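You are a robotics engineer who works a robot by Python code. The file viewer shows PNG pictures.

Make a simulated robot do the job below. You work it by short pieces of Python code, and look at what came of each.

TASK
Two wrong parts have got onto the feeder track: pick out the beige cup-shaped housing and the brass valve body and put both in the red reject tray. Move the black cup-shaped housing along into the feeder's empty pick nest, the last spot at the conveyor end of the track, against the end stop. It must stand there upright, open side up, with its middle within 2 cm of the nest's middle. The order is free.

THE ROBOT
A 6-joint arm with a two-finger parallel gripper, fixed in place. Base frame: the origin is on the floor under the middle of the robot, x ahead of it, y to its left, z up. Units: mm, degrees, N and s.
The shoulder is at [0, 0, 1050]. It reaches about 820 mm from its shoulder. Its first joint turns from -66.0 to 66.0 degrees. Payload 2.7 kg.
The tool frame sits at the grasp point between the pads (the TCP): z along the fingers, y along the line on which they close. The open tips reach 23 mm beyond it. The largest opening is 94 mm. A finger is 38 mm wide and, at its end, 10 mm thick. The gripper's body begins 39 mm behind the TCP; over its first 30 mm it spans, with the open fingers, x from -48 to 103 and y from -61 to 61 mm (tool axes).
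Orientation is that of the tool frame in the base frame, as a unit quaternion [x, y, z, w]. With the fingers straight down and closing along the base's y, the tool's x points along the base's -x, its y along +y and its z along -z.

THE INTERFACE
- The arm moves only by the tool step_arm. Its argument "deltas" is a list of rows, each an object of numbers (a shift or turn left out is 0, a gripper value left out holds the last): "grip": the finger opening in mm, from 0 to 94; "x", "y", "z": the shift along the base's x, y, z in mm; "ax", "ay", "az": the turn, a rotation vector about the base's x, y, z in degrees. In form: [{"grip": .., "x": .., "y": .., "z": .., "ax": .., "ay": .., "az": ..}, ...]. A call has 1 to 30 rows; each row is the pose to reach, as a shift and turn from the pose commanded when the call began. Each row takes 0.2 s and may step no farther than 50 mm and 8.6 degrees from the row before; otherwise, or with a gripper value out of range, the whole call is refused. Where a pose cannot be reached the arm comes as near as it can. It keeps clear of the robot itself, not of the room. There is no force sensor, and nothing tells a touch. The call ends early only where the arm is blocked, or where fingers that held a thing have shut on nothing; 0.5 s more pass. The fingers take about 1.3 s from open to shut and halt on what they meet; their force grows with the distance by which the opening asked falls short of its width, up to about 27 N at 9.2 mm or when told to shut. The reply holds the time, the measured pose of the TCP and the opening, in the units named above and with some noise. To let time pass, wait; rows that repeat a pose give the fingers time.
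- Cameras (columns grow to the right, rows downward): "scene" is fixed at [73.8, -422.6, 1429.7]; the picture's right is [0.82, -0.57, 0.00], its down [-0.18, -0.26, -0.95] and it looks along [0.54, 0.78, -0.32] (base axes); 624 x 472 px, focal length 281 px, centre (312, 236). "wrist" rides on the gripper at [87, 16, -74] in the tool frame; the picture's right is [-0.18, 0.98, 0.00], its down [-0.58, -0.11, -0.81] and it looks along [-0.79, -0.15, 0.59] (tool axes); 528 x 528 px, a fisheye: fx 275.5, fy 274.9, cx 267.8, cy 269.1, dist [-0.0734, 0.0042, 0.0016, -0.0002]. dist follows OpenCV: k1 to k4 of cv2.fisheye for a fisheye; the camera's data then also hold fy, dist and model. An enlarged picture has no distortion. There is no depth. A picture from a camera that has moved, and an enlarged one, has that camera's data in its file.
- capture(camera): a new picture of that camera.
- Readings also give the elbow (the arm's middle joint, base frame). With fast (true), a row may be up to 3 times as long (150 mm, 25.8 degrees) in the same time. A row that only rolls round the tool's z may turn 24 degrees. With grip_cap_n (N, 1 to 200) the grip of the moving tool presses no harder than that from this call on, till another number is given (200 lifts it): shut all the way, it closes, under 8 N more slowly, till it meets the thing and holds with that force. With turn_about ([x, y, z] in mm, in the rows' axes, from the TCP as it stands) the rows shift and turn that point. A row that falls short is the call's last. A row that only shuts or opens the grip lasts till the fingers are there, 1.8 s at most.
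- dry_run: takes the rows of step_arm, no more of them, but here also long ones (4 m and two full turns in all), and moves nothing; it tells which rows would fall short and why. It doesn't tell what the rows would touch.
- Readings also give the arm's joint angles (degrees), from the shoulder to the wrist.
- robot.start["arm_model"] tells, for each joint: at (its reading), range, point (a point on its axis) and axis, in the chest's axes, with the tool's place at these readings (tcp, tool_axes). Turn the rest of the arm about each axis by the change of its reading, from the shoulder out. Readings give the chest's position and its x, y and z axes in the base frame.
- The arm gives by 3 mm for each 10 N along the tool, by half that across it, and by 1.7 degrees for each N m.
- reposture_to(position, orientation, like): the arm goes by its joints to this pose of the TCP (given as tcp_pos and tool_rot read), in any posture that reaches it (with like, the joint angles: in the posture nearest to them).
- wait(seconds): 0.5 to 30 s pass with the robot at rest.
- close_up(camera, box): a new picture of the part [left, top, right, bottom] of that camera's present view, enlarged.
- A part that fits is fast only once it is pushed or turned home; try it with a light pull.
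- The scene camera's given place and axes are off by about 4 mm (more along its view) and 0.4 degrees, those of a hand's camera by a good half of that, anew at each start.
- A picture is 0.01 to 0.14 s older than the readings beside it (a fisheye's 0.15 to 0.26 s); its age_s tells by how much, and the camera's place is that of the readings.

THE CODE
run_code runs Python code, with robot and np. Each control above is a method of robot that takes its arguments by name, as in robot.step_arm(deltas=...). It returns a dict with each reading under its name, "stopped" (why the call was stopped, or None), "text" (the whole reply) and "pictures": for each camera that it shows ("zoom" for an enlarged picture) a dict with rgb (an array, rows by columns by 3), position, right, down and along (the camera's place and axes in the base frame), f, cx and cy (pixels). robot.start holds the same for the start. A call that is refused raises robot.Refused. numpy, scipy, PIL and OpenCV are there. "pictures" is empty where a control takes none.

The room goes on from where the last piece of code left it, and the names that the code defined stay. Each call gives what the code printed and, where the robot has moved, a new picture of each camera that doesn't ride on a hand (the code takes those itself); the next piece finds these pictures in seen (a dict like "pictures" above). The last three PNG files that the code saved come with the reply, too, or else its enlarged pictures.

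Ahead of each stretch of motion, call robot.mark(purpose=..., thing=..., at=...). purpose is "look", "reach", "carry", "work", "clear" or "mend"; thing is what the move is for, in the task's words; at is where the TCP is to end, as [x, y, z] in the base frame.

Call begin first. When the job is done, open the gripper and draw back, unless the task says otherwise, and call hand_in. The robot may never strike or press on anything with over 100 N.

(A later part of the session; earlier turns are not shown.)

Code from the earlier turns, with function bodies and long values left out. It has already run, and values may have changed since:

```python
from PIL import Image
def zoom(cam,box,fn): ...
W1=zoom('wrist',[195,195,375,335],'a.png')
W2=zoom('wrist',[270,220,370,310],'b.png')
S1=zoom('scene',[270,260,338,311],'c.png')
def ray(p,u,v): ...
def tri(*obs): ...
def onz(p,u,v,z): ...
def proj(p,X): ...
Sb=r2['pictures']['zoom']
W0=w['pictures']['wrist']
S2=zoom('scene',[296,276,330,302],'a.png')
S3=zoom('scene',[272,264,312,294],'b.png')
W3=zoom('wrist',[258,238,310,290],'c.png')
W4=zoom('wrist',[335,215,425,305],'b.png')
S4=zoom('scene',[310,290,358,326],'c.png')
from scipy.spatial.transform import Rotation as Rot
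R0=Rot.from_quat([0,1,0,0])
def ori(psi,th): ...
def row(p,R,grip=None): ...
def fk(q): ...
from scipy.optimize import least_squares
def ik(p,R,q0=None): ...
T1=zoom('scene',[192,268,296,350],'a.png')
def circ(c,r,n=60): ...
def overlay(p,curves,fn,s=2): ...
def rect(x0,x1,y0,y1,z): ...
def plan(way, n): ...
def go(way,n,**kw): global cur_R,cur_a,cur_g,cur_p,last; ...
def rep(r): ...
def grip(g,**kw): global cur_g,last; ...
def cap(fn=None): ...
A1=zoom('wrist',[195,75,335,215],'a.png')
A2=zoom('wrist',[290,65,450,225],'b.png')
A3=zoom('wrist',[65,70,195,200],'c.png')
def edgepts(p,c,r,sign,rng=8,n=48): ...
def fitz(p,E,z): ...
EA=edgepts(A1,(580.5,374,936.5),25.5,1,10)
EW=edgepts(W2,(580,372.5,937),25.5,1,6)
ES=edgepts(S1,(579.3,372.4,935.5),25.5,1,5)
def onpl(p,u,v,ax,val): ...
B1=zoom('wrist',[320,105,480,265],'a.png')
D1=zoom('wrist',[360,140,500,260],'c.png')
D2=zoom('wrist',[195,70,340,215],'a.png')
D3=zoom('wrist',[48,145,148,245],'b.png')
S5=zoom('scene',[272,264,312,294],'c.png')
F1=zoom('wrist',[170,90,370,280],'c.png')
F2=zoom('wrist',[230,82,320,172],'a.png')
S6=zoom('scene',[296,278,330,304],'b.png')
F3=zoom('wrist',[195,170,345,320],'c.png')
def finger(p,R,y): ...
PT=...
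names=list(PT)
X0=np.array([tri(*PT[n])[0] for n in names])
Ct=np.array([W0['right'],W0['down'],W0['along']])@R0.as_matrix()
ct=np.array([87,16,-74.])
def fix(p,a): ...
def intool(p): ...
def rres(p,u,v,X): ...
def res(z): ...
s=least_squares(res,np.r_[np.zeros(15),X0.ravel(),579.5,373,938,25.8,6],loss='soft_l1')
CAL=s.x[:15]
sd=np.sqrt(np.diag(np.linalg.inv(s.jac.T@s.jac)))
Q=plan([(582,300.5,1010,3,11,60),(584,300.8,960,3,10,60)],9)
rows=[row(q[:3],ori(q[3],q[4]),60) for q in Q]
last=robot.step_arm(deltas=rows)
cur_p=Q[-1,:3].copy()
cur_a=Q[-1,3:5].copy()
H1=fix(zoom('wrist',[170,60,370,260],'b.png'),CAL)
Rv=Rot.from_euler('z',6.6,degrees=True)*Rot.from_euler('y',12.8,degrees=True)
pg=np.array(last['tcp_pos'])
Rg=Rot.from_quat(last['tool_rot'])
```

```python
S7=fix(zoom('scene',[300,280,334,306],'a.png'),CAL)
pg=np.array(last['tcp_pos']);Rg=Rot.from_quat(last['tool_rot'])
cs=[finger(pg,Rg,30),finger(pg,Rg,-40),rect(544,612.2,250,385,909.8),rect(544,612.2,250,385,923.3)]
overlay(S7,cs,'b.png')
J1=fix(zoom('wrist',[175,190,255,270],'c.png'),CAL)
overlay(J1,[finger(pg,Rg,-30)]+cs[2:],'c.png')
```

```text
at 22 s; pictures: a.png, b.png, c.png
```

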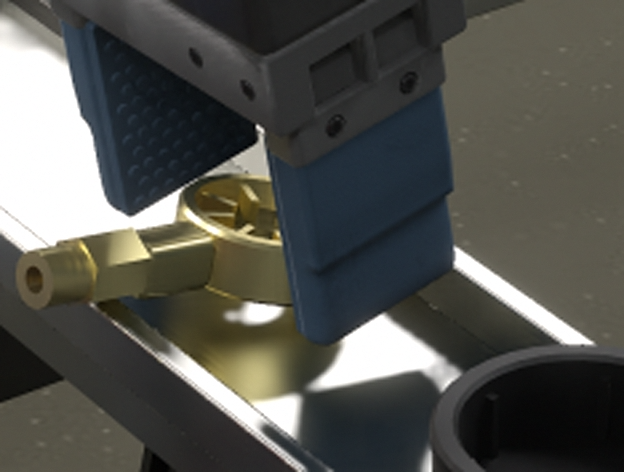

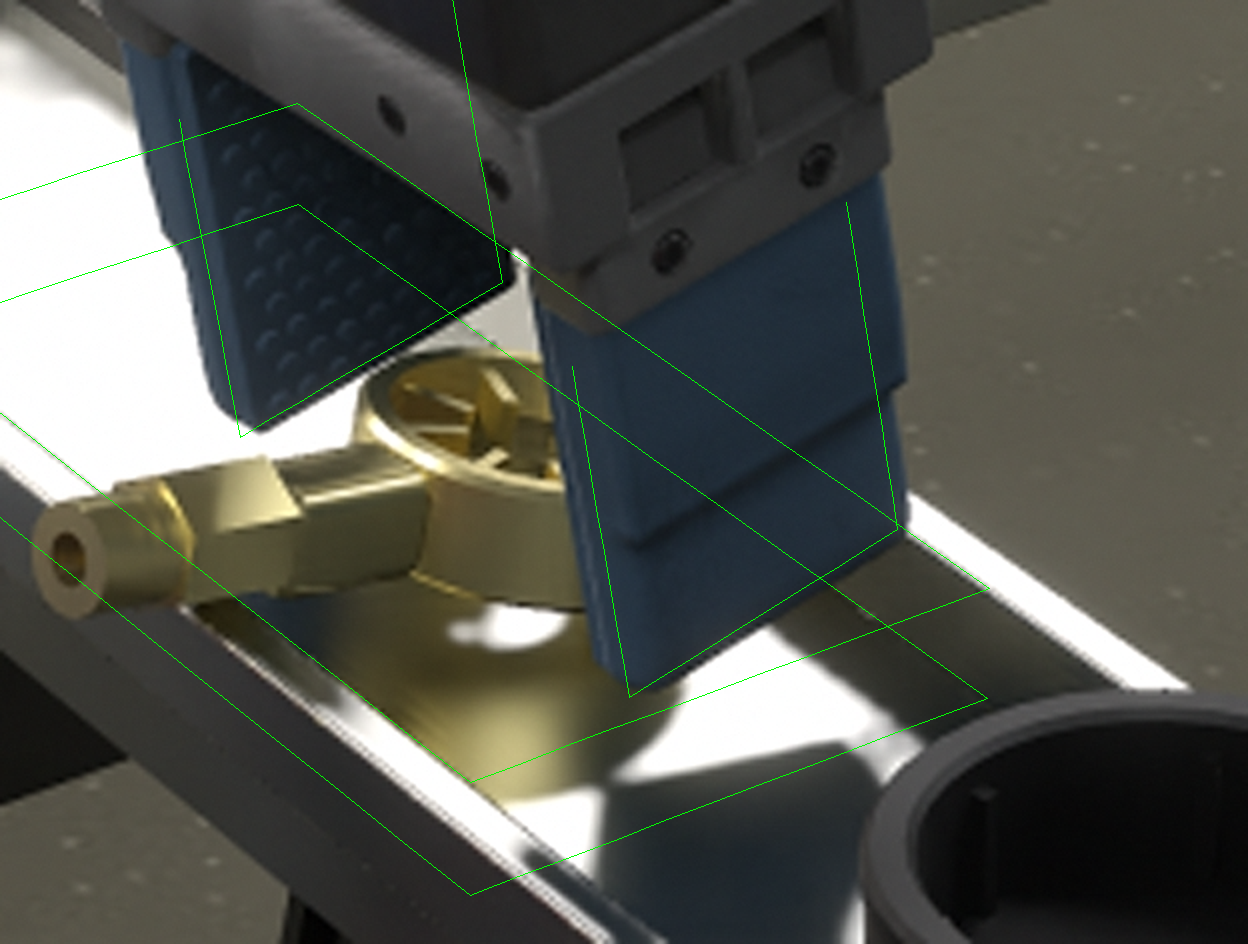

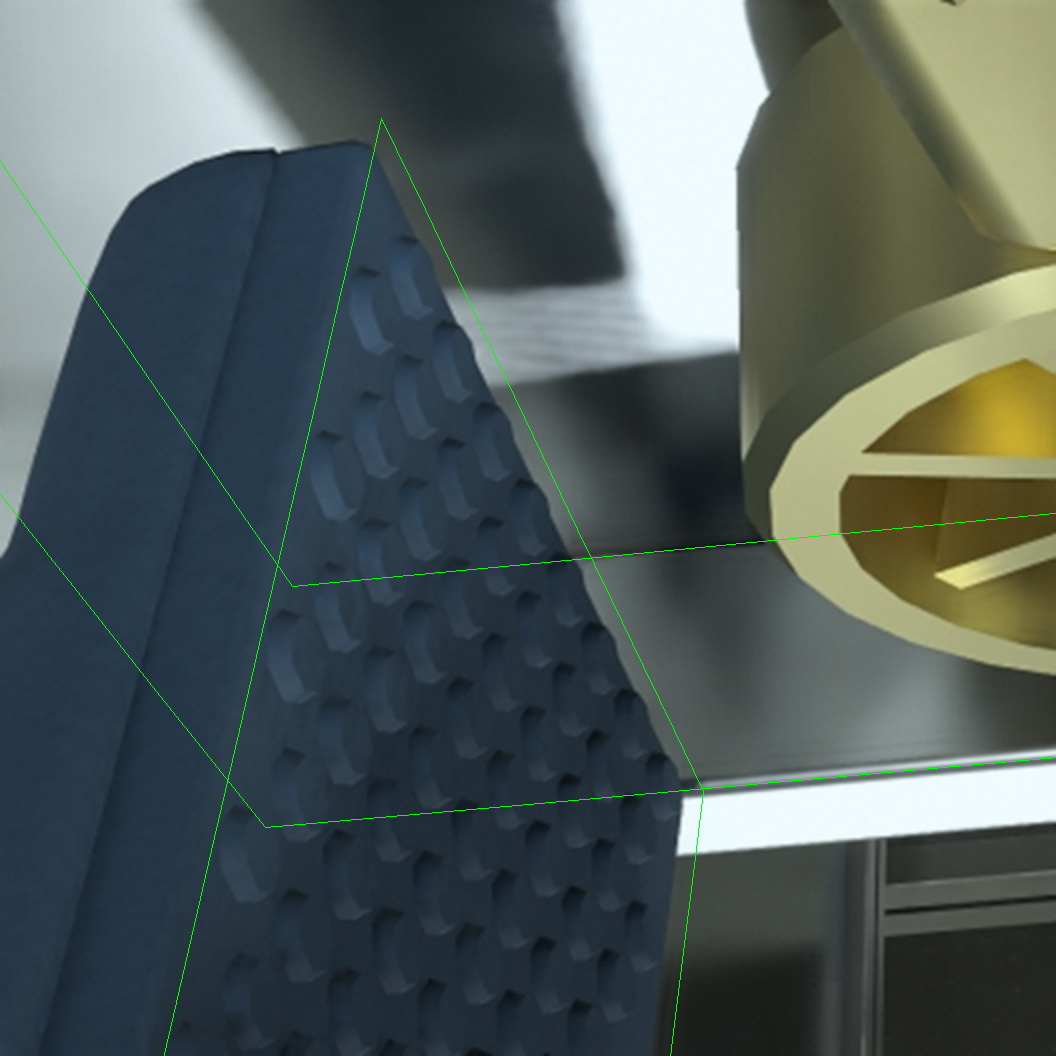

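```python
pTouch=np.array(last['tcp_pos']);RTouch=Rot.from_quat(last['tool_rot'])
robot.mark(purpose='mend',thing='brass valve body',at=[579.5,300.7,939.5])
go([(583.5,300.7,949,3,10,60),(579,300.7,949,2,10,60),(579.5,300.7,939.5,2,10,60)],5)
if last['stopped'] is None and np.linalg.norm(np.array(last['tcp_pos'])-cur_p)<2.2:
    grip(0,grip_cap_n=200)
    I1=fix(zoom('wrist',[170,90,370,290],'a.png'),CAL);pI=np.array(last['tcp_pos'])
    robot.mark(purpose='carry',thing='brass valve body',at=[378,290,945])
    go([(579,300.7,969,2,10,0)],5)
I2=fix(zoom('wrist',[170,90,370,290],'b.png'),CAL)
G=zoom('scene',[280,255,350,308],'c.png')
```

```text
t 23.6 stopped None tcp [580.9, 302.0, 939.9] err [1.4 1.3 0.4] rot err [0.  0.1 0.1] gap 59.6 [-33.1, 66.9, 0.0, 36.1, -5.4, 68.6, 32.7]
t 25.0 stopped None tcp [580.9, 302.1, 939.8] err [1.4 1.4 0.3] rot err [-0.1  0.1  0.1] gap 39.6 [-33.1, 66.9, 0.0, 36.1, -5.4, 68.6, 32.7]
t 26.3 stopped None tcp [578.6, 300.2, 969.9] err [-0.4 -0.5  0.9] rot err [-0.1  0.1  0.1] gap 39.6 [-33.0, 65.7, 0.0, 33.2, -5.3, 72.6, 32.2]
at 26 s; pictures: scene, a.png, b.png, c.png
```

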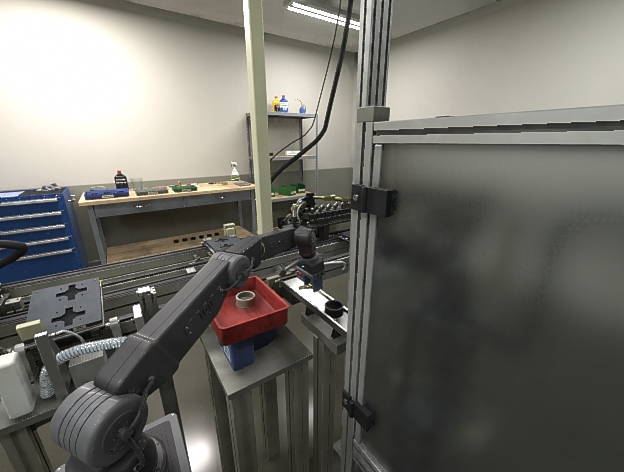

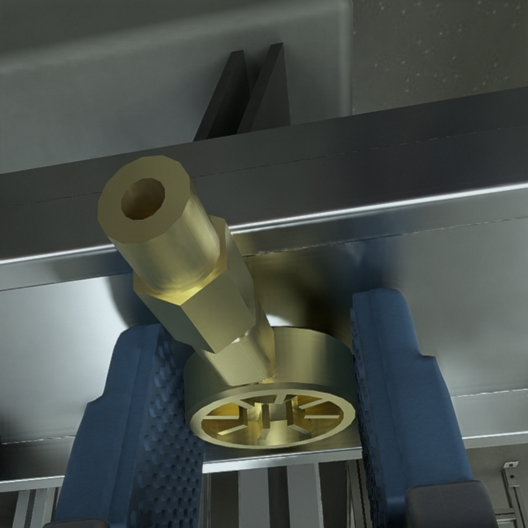

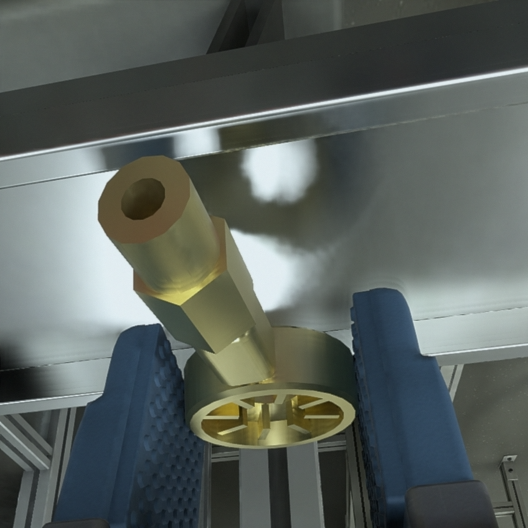

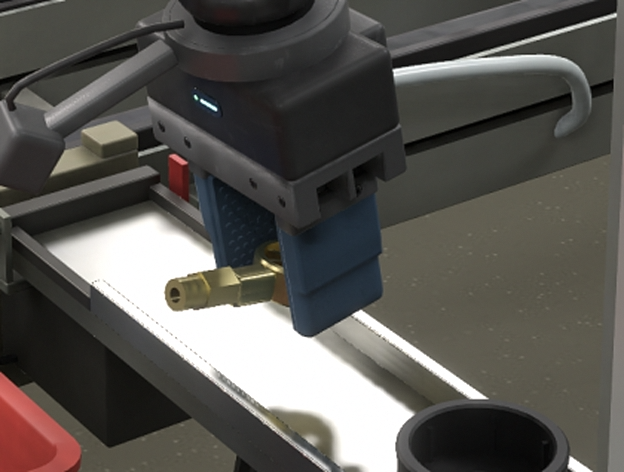

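```python
way=[(570,300,1028,2,10,0),(378,290,1040,12,11,0),(378,290,946,12,11,0)]
print(plan(way,18).round(0)[:,:3].tolist())
robot.mark(purpose='carry',thing='brass valve body',at=[378,290,946])
go(way,18)
K0=cap('a.png')
G=zoom('scene',[210,260,300,328],'b.png')
K1=zoom('wrist',[170,90,370,290],'c.png')
```

```text
[[579.0, 301.0, 971.0], [577.0, 301.0, 977.0], [574.0, 300.0, 987.0], [566.0, 300.0, 999.0], [553.0, 299.0, 1012.0], [535.0, 298.0, 1021.0], [514.0, 297.0, 1028.0], [490.0, 296.0, 1033.0], [465.0, 295.0, 1034.0], [441.0, 293.0, 1033.0], [418.0, 292.0, 1026.0], [400.0, 291.0, 1013.0], [388.0, 291.0, 996.0], [382.0, 290.0, 979.0], [379.0, 290.0, 965.0], [378.0, 290.0, 955.0], [378.0, 290.0, 948.0], [378.0, 290.0, 946.0]]
t 30.3 stopped None tcp [379.0, 289.1, 946.7] err [ 1.  -0.9  0.7] rot err [-0.1  0.1 -0.4] gap 39.6 [-45.3, 31.0, 0.0, 102.6, -9.8, 37.8, 40.9]
at 30 s; pictures: scene, a.png, b.png, c.png
```

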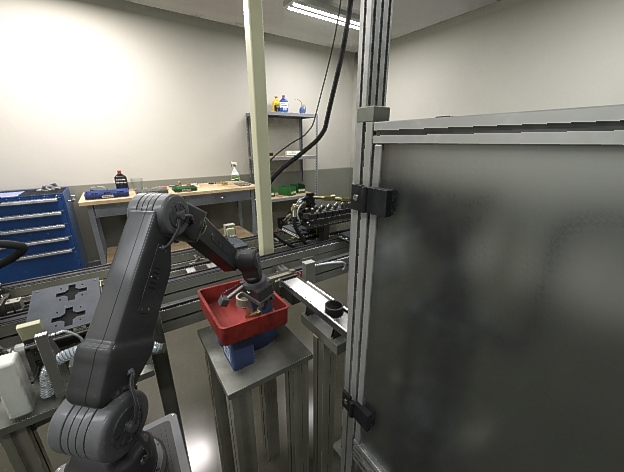

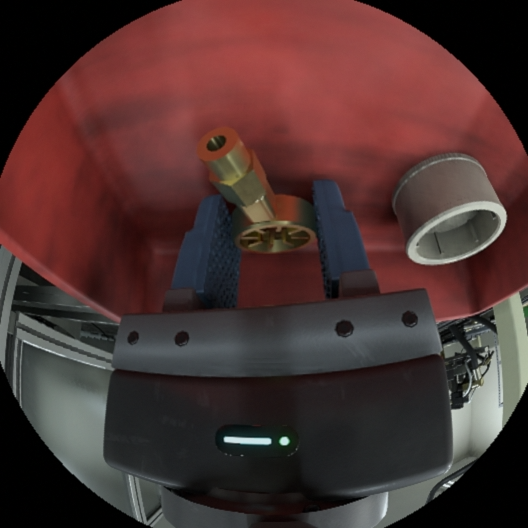

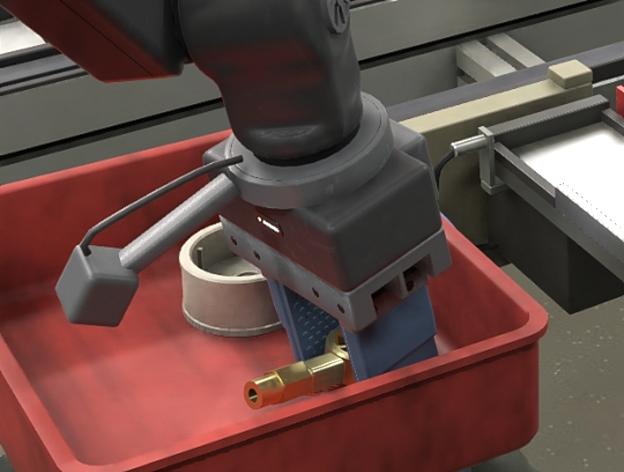

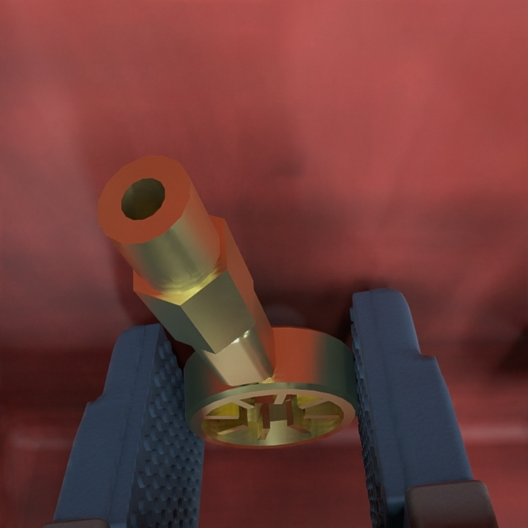

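```python
S7raw=dict(S7);S7raw.update({k:S6[k] for k in('position','right','down','along')})
corner=pTouch+RTouch.apply([-19,-38,23]);print(corner)
def res2(z):
    a=z[:15];X=z[15:15+3*len(names)].reshape(-1,3);q=fix(S7raw,a)
    f=X[names.index('frt')]
    return np.r_[res(z),(f[0]-corner[0])/.6,(f[2]-corner[2]+.3)/.6,
      rres(q,129,217,pTouch+RTouch.apply([18.7,29.8,22.7]))/.7,rres(q,257,141,pTouch+RTouch.apply([-18.7,29.8,22.7]))/.7]
s2=least_squares(res2,s.x,loss='soft_l1');CAL=s2.x[:15];print(CAL.round(2),np.sqrt((s2.fun**2).mean()))
for i,n in enumerate(names):print(n,s2.x[15+3*i:18+3*i].round(1))
print(s2.x[-5:].round(2));zt=s2.x[-3]
for p in (D3,S4,W1):
    q=fix(p,CAL);E=edgepts(q,(577,178.5,zt),25.5,1,9 if p is not W1 else 4);print(fitz(q,E,zt))
q=fix(S5,CAL);zf=zt-29
print('nest floor corners',onz(q,387,211,zf),onz(q,182,274,zf),'near nest rail inner top',onz(q,160,258,zf+7),onz(q,281,368,zf+7),'far',onz(q,540,314,zf))
print('stop top',onpl(q,300,193,1,onz(q,387,211,zf)[1]))
```

```text
[608.90786595 264.29146973 925.65982278]
[-2.27 -1.29 -1.51 -0.14 -0.05 -0.48  2.25 -1.56  7.94  0.01 -0.2  -0.14
  7.38 -0.68 -1.62] 0.6028682242483423
tip [527.5 294.7 931.7]
ring [593.3 295.  938.5]
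frt [609.3 383.6 925.3]
frf [610.1 384.9 911. ]
corner [610.2 457.8 910.4]
post [672.2 484.4 943.1]
nrt [542.6 384.7 924.1]
brk [531.5 445.1 930.6]
tip2 [520.8 293.4 936.8]
ring2 [585.9 300.9 928.6]
[575.99 369.68 939.97  25.28   6.1 ]
(array([577.37, 177.27,  26.17]), np.float64(0.6))
(array([577.34, 179.22,  25.26]), np.float64(0.16))
(array([579.86, 178.02,  25.66]), np.float64(0.18))
nest floor corners [610.4 457.5 911. ] [549.9 457.1 911. ] near nest rail inner top [543.2 455.8 918. ] [539.7 390.5 918. ] far [612.2 388.9 911. ]
stop top [584.7 457.5 923.4]
at 30 s; pictures: none, as the robot has not moved
```

```python
robot.mark(purpose='clear',thing='brass valve body',at=[378,290,946])
grip(58)
way=[(377,289,1030,12,11,58),(465,235,1045,20,18,74),(548,178,1030,29,28,80),(570,175,992,30,29,80)]
Q=plan(way,15);print([(q[:3]+ori(q[3],q[4]).apply([100,16,-62])).round().tolist() for q in Q])
robot.mark(purpose='reach',thing='black cup-shaped housing',at=[579,179.5,955])
go(way,15)
L1=fix(zoom('wrist',[170,70,370,270],'a.png'),CAL)
E=edgepts(L1,(577,178.3,zt),25.5,1,9);print(fitz(L1,E,zt))
overlay(L1,[circ((577,178.3,zt),31),circ((577,178.3,zt),25.5),rect(542.5,610,120,240,925)],'a.png')
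G=zoom('scene',[210,240,360,353],'b.png')
```

```text
t 31.2 stopped None tcp [379.0, 289.2, 946.8] err [ 1.  -0.8  0.8] rot err [-0.1  0.1 -0.4] gap 57.6 [-45.3, 31.0, 0.0, 102.6, -9.8, 37.8, 40.9]
[[267.0, 283.0, 991.0], [267.0, 282.0, 1001.0], [268.0, 281.0, 1017.0], [272.0, 278.0, 1038.0], [282.0, 269.0, 1059.0], [302.0, 252.0, 1072.0], [327.0, 231.0, 1072.0], [354.0, 208.0, 1068.0], [380.0, 186.0, 1061.0], [404.0, 165.0, 1051.0], [425.0, 148.0, 1038.0], [442.0, 138.0, 1023.0], [453.0, 132.0, 1010.0], [458.0, 131.0, 1001.0], [460.0, 130.0, 998.0]]
t 34.7 stopped None tcp [568.5, 175.8, 990.6] err [-1.5  0.8 -1.4] rot err [ 0.1  0.4 -0.1] gap 80.6 [-20.3, 39.3, 0.0, 80.0, 8.8, 32.7, -15.7]
(array([576.7 , 177.72,  25.03]), np.float64(0.12))
at 35 s; pictures: scene, a.png, b.png
```

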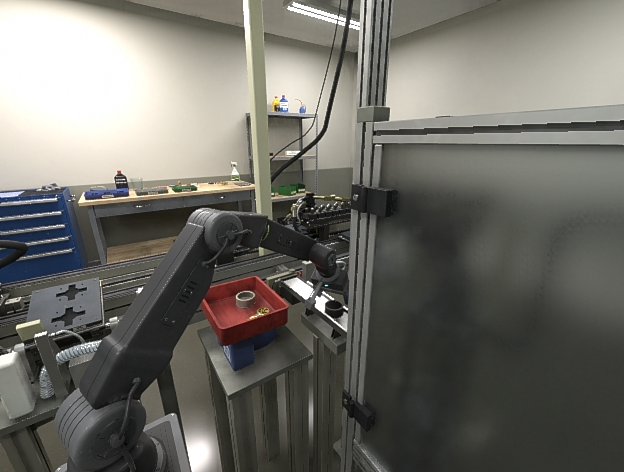

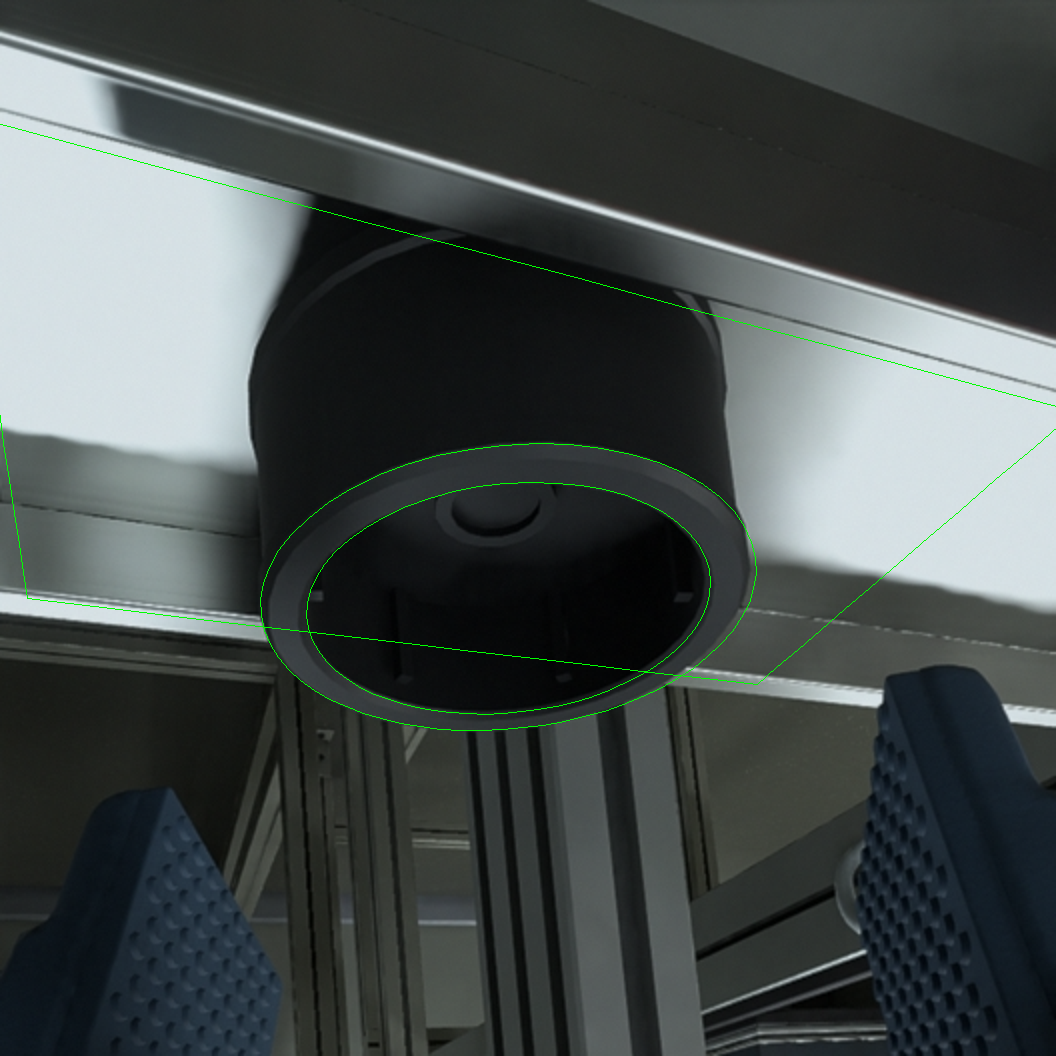

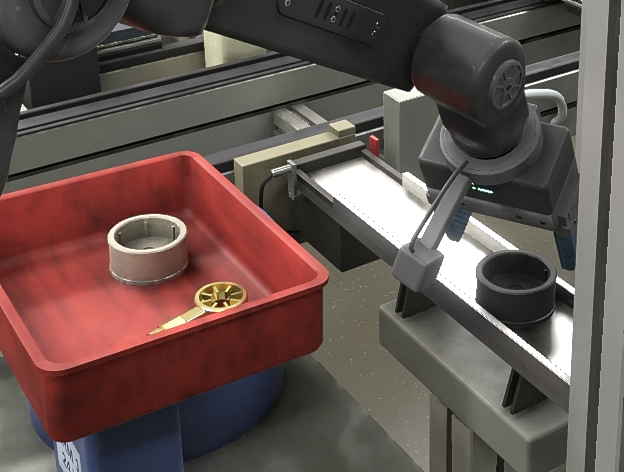

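```python
robot.mark(purpose='reach',thing='black cup-shaped housing',at=[578.7,178.8,955.3])
go([(577.5,178.2,973,30,29,80),(578.7,178.8,955.3,30,29,80)],6)
if last['stopped'] is None and np.linalg.norm(np.array(last['tcp_pos'])-cur_p)<2.8:
    grip(0)
pG=np.array(last['tcp_pos']);RG=Rot.from_quat(last['tool_rot'])
M1=fix(zoom('wrist',[170,90,370,290],'a.png'),CAL)
E=edgepts(M1,(577,178.3,zt),25.5,1,9);print(fitz(M1,E,zt))
G=zoom('scene',[295,275,365,328],'b.png')
```

```text
t 36.2 stopped None tcp [580.5, 178.7, 955.2] err [ 1.8 -0.1 -0.1] rot err [ 0.1  0.5 -0.1] gap 80.6 [-20.4, 44.2, 0.0, 78.1, 9.6, 29.7, -16.6]
t 37.6 stopped None tcp [580.5, 178.8, 955.2] err [ 1.8  0.  -0.1] rot err [-0.1 -0.  -0.1] gap 60.9 [-20.5, 44.1, 0.0, 78.4, 9.1, 29.3, -16.2]
(array([579.05, 178.48,  25.05]), np.float64(0.29))
at 38 s; pictures: scene, a.png, b.png
```

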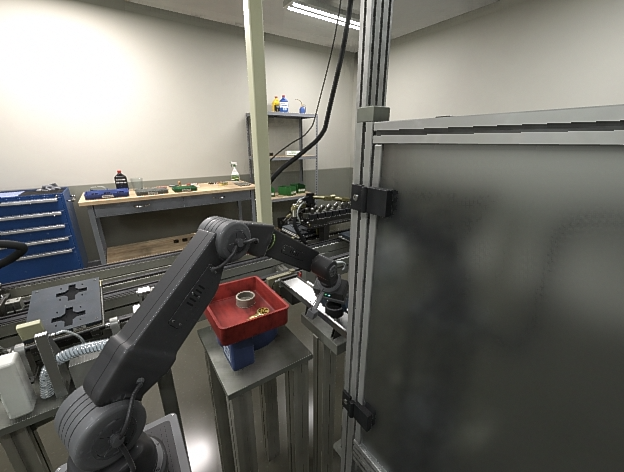

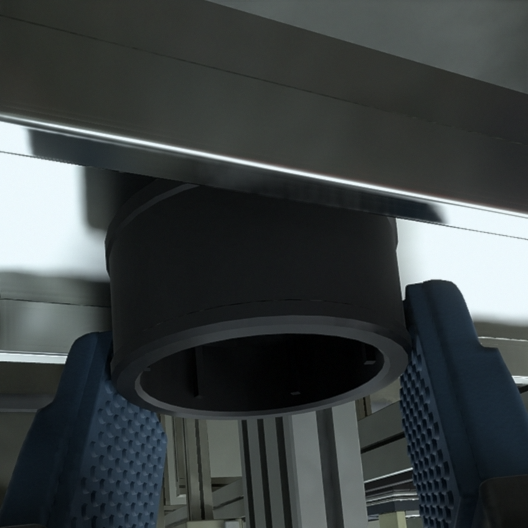

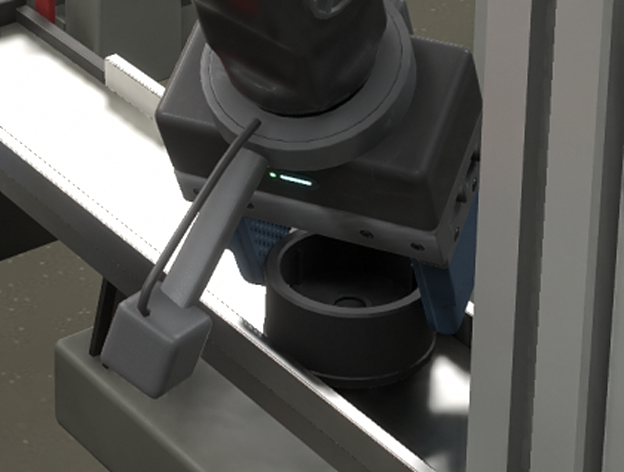

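```python
way=[(578.5,180,981,30,29,0),(578.3,300,981,37,29,0),(578.3,420,981,42,29,0),(578.3,423,960,42,29,0)]
print(plan(way,16).round(0)[:,:4].tolist())
robot.mark(purpose='carry',thing='black cup-shaped housing',at=[578.3,428,955])
go(way,16)
N0=fix(cap(),CAL)
N1=fix(zoom('wrist',[170,90,370,290],'a.png'),CAL)
N2=fix(zoom('scene',[270,260,322,299],'b.png'),CAL)
pg=np.array(last['tcp_pos']);Rg=Rot.from_quat(last['tool_rot'])
cc=pg+(Rg*RG.inv()).apply(np.array([577.5,177.3,zt])-pG);print(cc)
overlay(N1,[circ(cc,31),circ(cc-[0,0,29],31.5),rect(542.5,610.5,388,457.5,911),rect(542.5,610.5,388,457.5,918)],'a.png')
overlay(N2,[circ(cc,31),circ(cc-[0,0,29],31.5),rect(542.5,610.5,388,457.5,911),rect(542.5,610.5,388,457.5,918)],'c.png')
```

```text
[[579.0, 179.0, 958.0, 30.0], [579.0, 182.0, 965.0, 30.0], [579.0, 191.0, 973.0, 31.0], [578.0, 206.0, 978.0, 32.0], [578.0, 226.0, 981.0, 33.0], [578.0, 249.0, 981.0, 34.0], [578.0, 273.0, 981.0, 35.0], [578.0, 299.0, 981.0, 37.0], [578.0, 325.0, 981.0, 38.0], [578.0, 349.0, 981.0, 39.0], [578.0, 372.0, 981.0, 40.0], [578.0, 392.0, 979.0, 41.0], [578.0, 408.0, 975.0, 41.0], [578.0, 418.0, 969.0, 42.0], [578.0, 422.0, 962.0, 42.0], [578.0, 423.0, 960.0, 42.0]]
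t 41.2 stopped None tcp [577.7, 422.0, 959.3] err [-0.6 -1.  -0.7] rot err [-0.2  0.   0.2] gap 60.9 [-39.8, 70.3, 0.0, 28.4, 1.2, 52.4, -2.9]
[575.07377412 419.86899876 944.07671899]
at 41 s; pictures: scene, b.png, a.png, c.png
```

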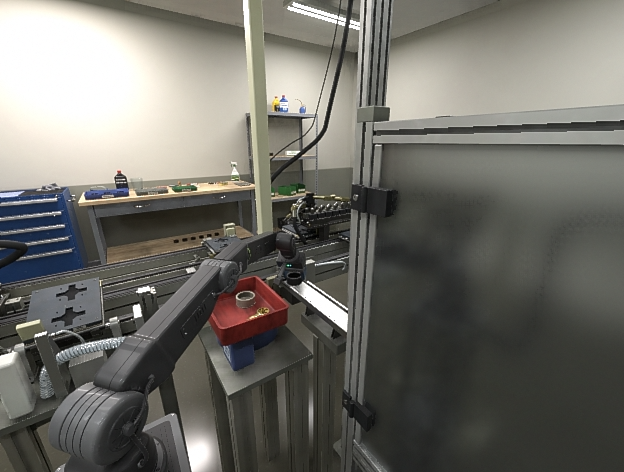

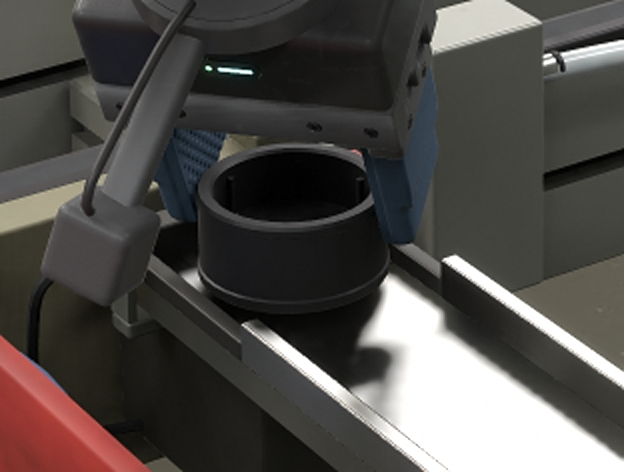

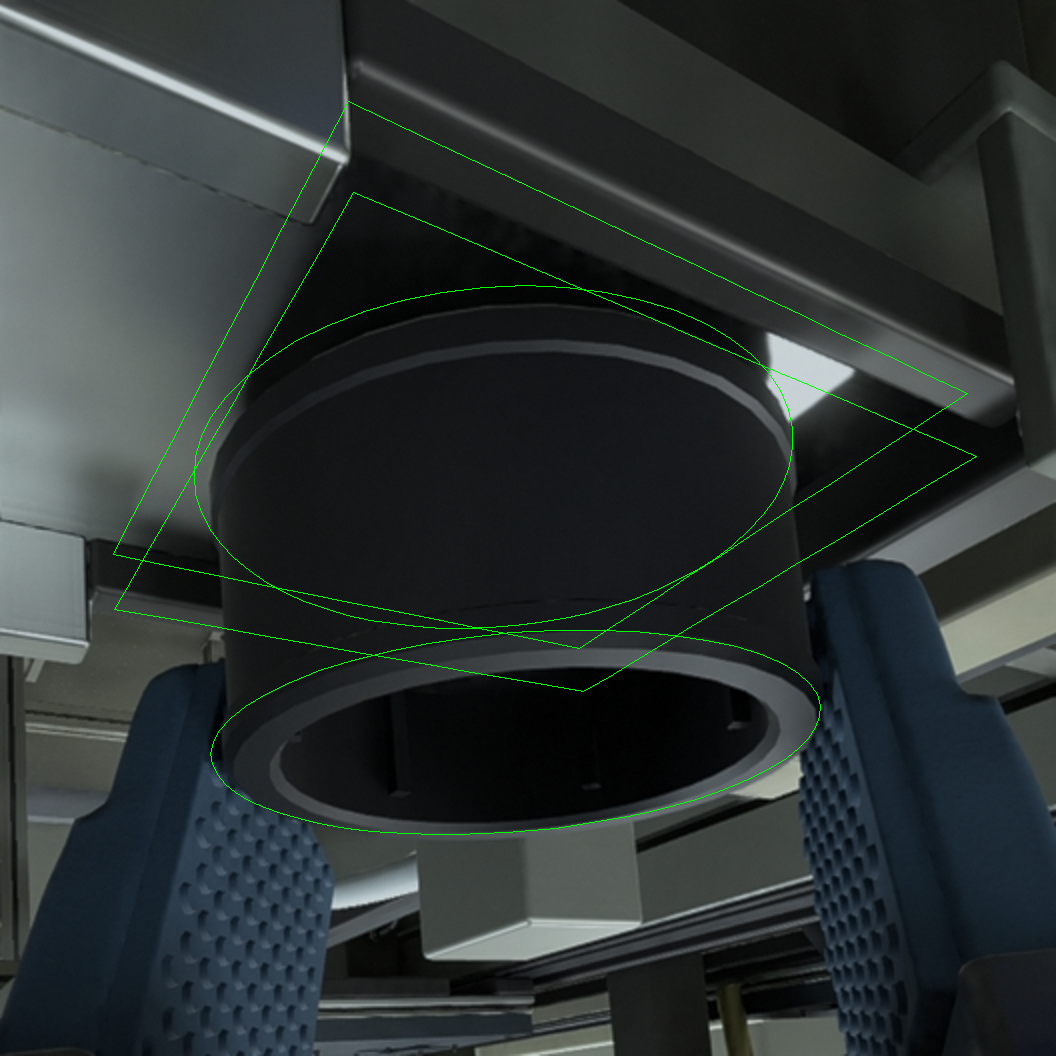

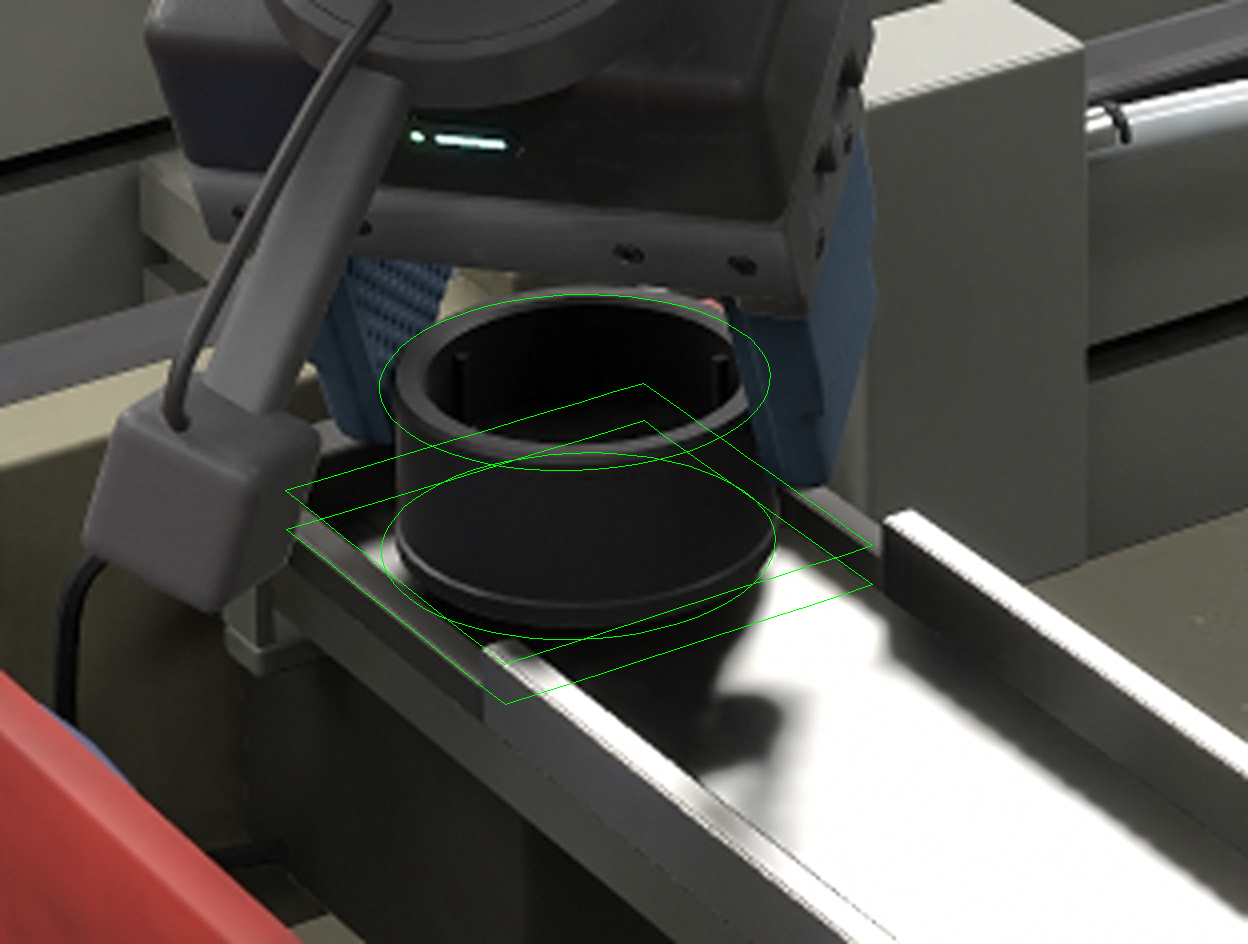

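```python
robot.mark(purpose='carry',thing='black cup-shaped housing',at=[578.2,429,955])
go([(578.2,428.5,958,42,29,0),(578.2,429,955,42,29,0)],4)
O1=fix(zoom('wrist',[220,90,420,290],'a.png'),CAL)
O2=fix(zoom('scene',[270,260,322,299],'b.png'),CAL)
O3=fix(zoom('wrist',[300,125,380,205],'c.png'),CAL)
Image.fromarray((255*(O3['rgb']/255.)**.55).astype(np.uint8)).save('c.png')
```

```text
t 42.3 stopped None tcp [578.4, 429.3, 955.0] err [0.2 0.3 0. ] rot err [-0.4 -0.   0.1] gap 60.9 [-40.2, 72.9, 0.0, 23.8, 0.9, 54.4, -2.3]
at 42 s; pictures: scene, a.png, b.png, c.png
```

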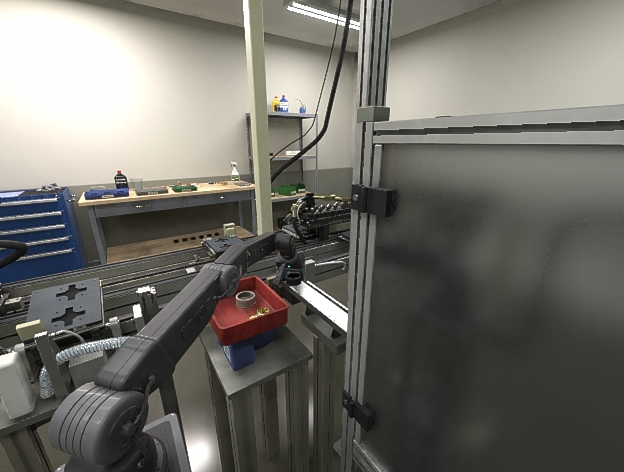

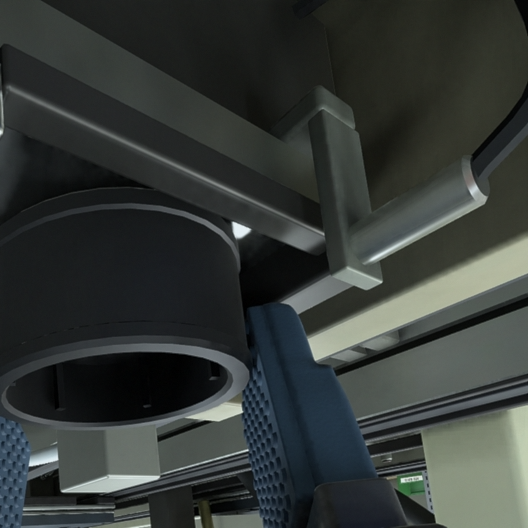

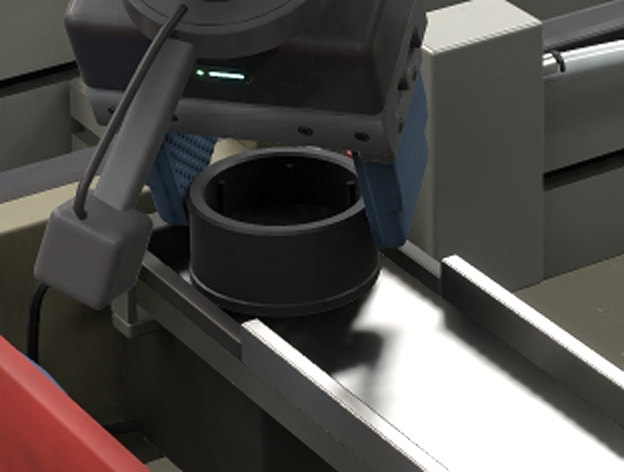

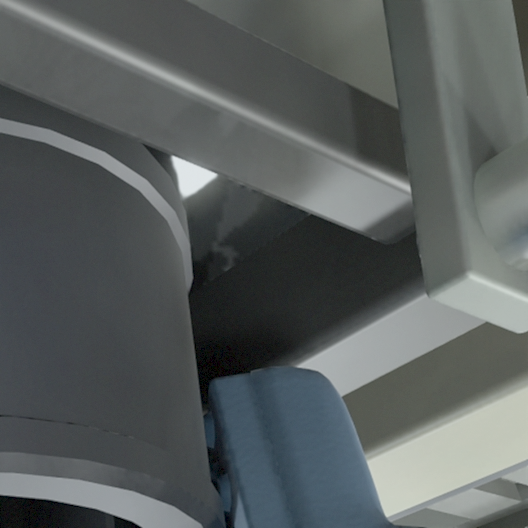

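```python
print(onz(O3,310,214,911),onz(O3,195,290,911),'top edge',onz(O3,425,291,923.5),onz(O3,297,364,923.5))
O4=fix(zoom('wrist',[170,90,370,290],'a.png'),CAL)
g=lambda p:(255*(p['rgb']/255.)**.55).astype(np.uint8)
Image.fromarray(np.hstack([g(N1),g(O4)])).save('a.png')
for q,z in ((O4,940),(O2,940)):
    E=edgepts(q,(576.5,427,z),25,1,7);print(fitz(q,E,z))
E=edgepts(O4,(576.5,427,914),30.8,-1,10);E=E[(E[:,1]<235)&(E[:,0]>115)&(E[:,0]<390)]
for z in (914,915): print(z,fitz(O4,E,z))
```

```text
[548.4 457.2 911. ] [561.6 457.1 911. ] top edge [538.8 456.8 923.5] [551.5 457.  923.5]
(array([578.44, 428.2 ,  25.61]), np.float64(0.22))
(array([578.  , 427.63,  25.1 ]), np.float64(0.16))
914 (array([571.07, 423.25,  26.24]), np.float64(0.26))
915 (array([569.89, 422.45,  26.02]), np.float64(0.19))
at 42 s; pictures: a.png
```

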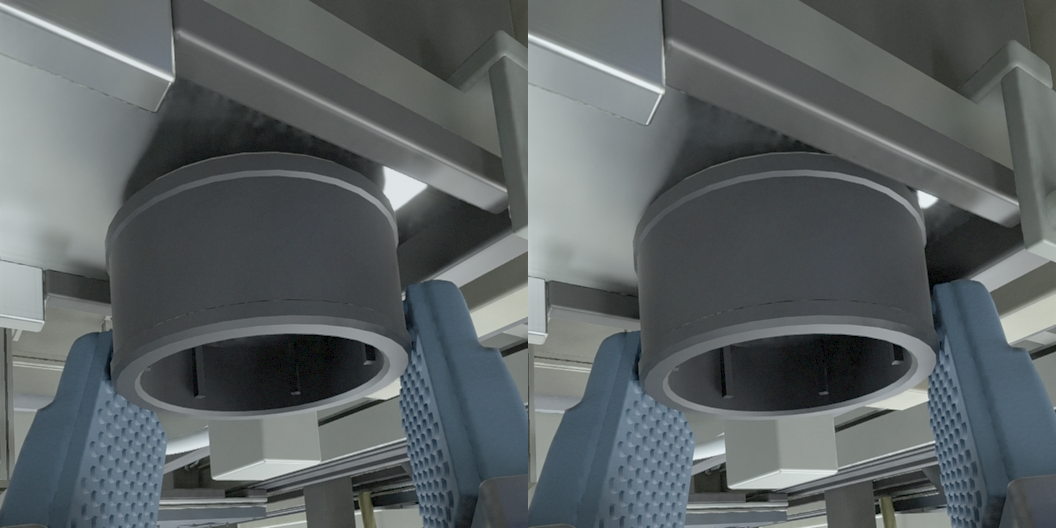

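```python
robot.mark(purpose='clear',thing='black cup-shaped housing',at=[480,356,1100])
grip(72)
go([(568,420,1005,42,28,72),(480,356,1100,37,20,94)],11)
Z1=fix(zoom('scene',[272,264,312,294],'a.png'),CAL)
Z2=zoom('scene',[180,220,390,380],'b.png')
Z0=fix(cap(),CAL);u,v=proj(Z0,[577,427,925])[0]
Z3=fix(zoom('wrist',[int(u-60),int(v-60),int(u+60),int(v+60)],'c.png'),CAL)
for q in (Z1,Z3):
    E=edgepts(q,(577,427,940),25,1,8);print(fitz(q,E,940))
# tray unmoved?
red=lambda p:(p['rgb'][...,0].astype(int)-p['rgb'][...,1]>35)&(p['rgb'][...,0]>1.8*p['rgb'][...,1])
for p in (Sb,Z2):
    m=red(p);m[:150]=0;m[:,335:]=0;ys,xs=np.nonzero(m);print(xs.min(),xs.max(),ys.min(),ys.max())
```

```text
t 43.0 stopped None tcp [578.3, 429.8, 956.5] err [0.1 0.8 1.5] rot err [-0.2 -0.1  0.2] gap 71.9 [-40.3, 73.0, 0.0, 23.7, 0.8, 54.4, -2.2]
t 45.5 stopped None tcp [480.2, 357.0, 1100.7] err [0.2 1.  0.7] rot err [-0.2 -0.1  0. ] gap 91.4 [-41.9, 37.1, 0.0, 62.9, -2.1, 59.9, 5.6]
(array([578.06, 426.33,  25.05]), np.float64(0.19))
(array([577.56, 428.02,  25.64]), np.float64(0.07))
55 321 165 373
55 323 167 370
at 46 s; pictures: scene, a.png, b.png, c.png
```

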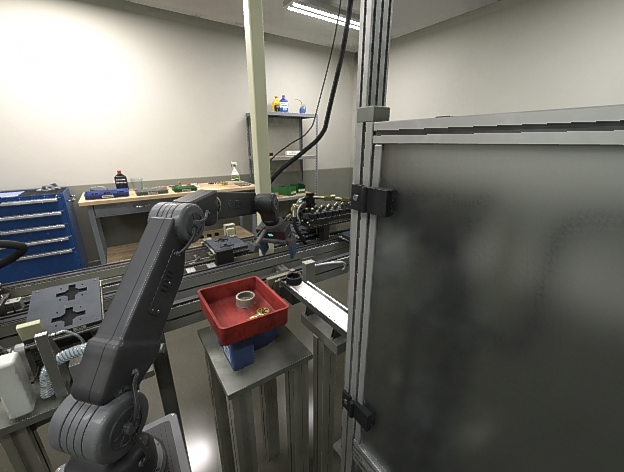

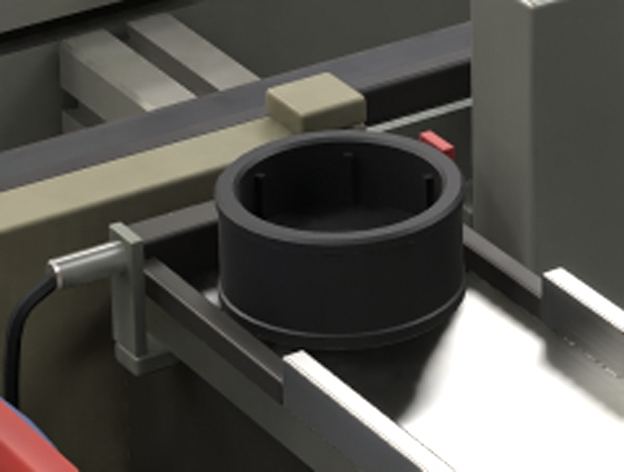

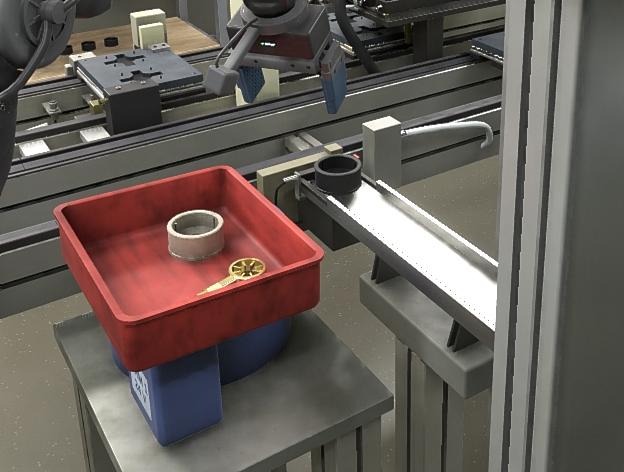

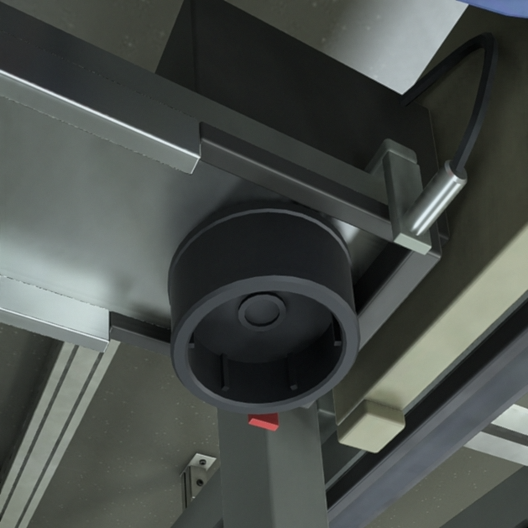

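```python
Y=zoom('scene',[210,260,300,328],'a.png')
Y2=zoom('scene',[192,268,296,350],'b.png')
Image.fromarray(np.hstack([T1['rgb'],Y2['rgb']])).save('b.png')
```

```text
at 46 s; pictures: a.png, b.png
```

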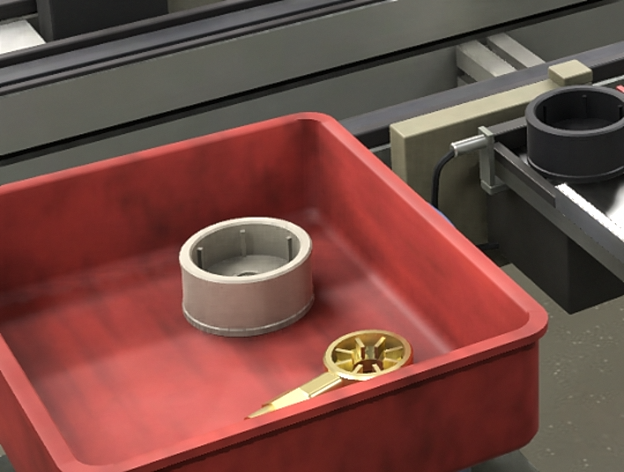

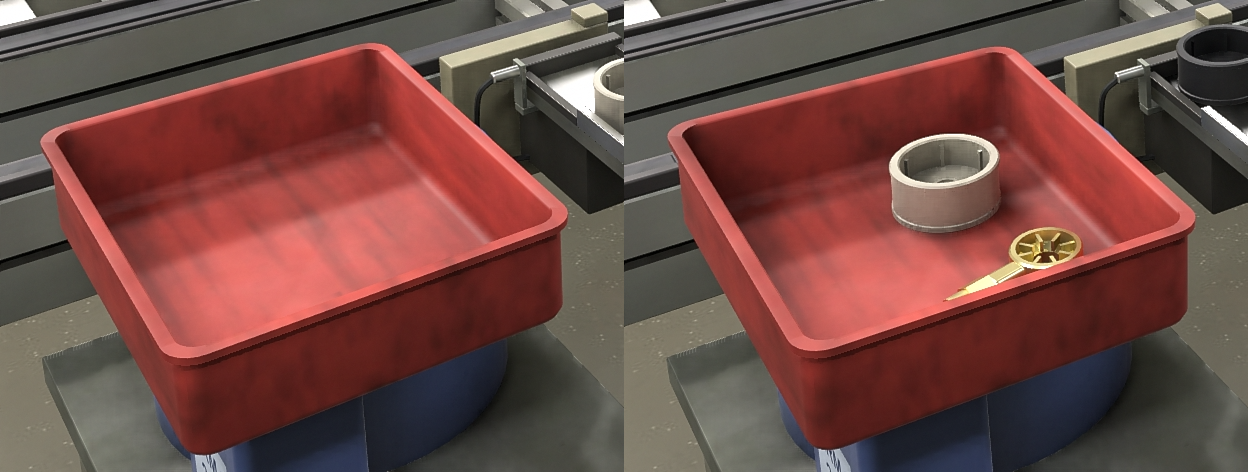

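Request:
hand_in()

```text
Handed in.
```

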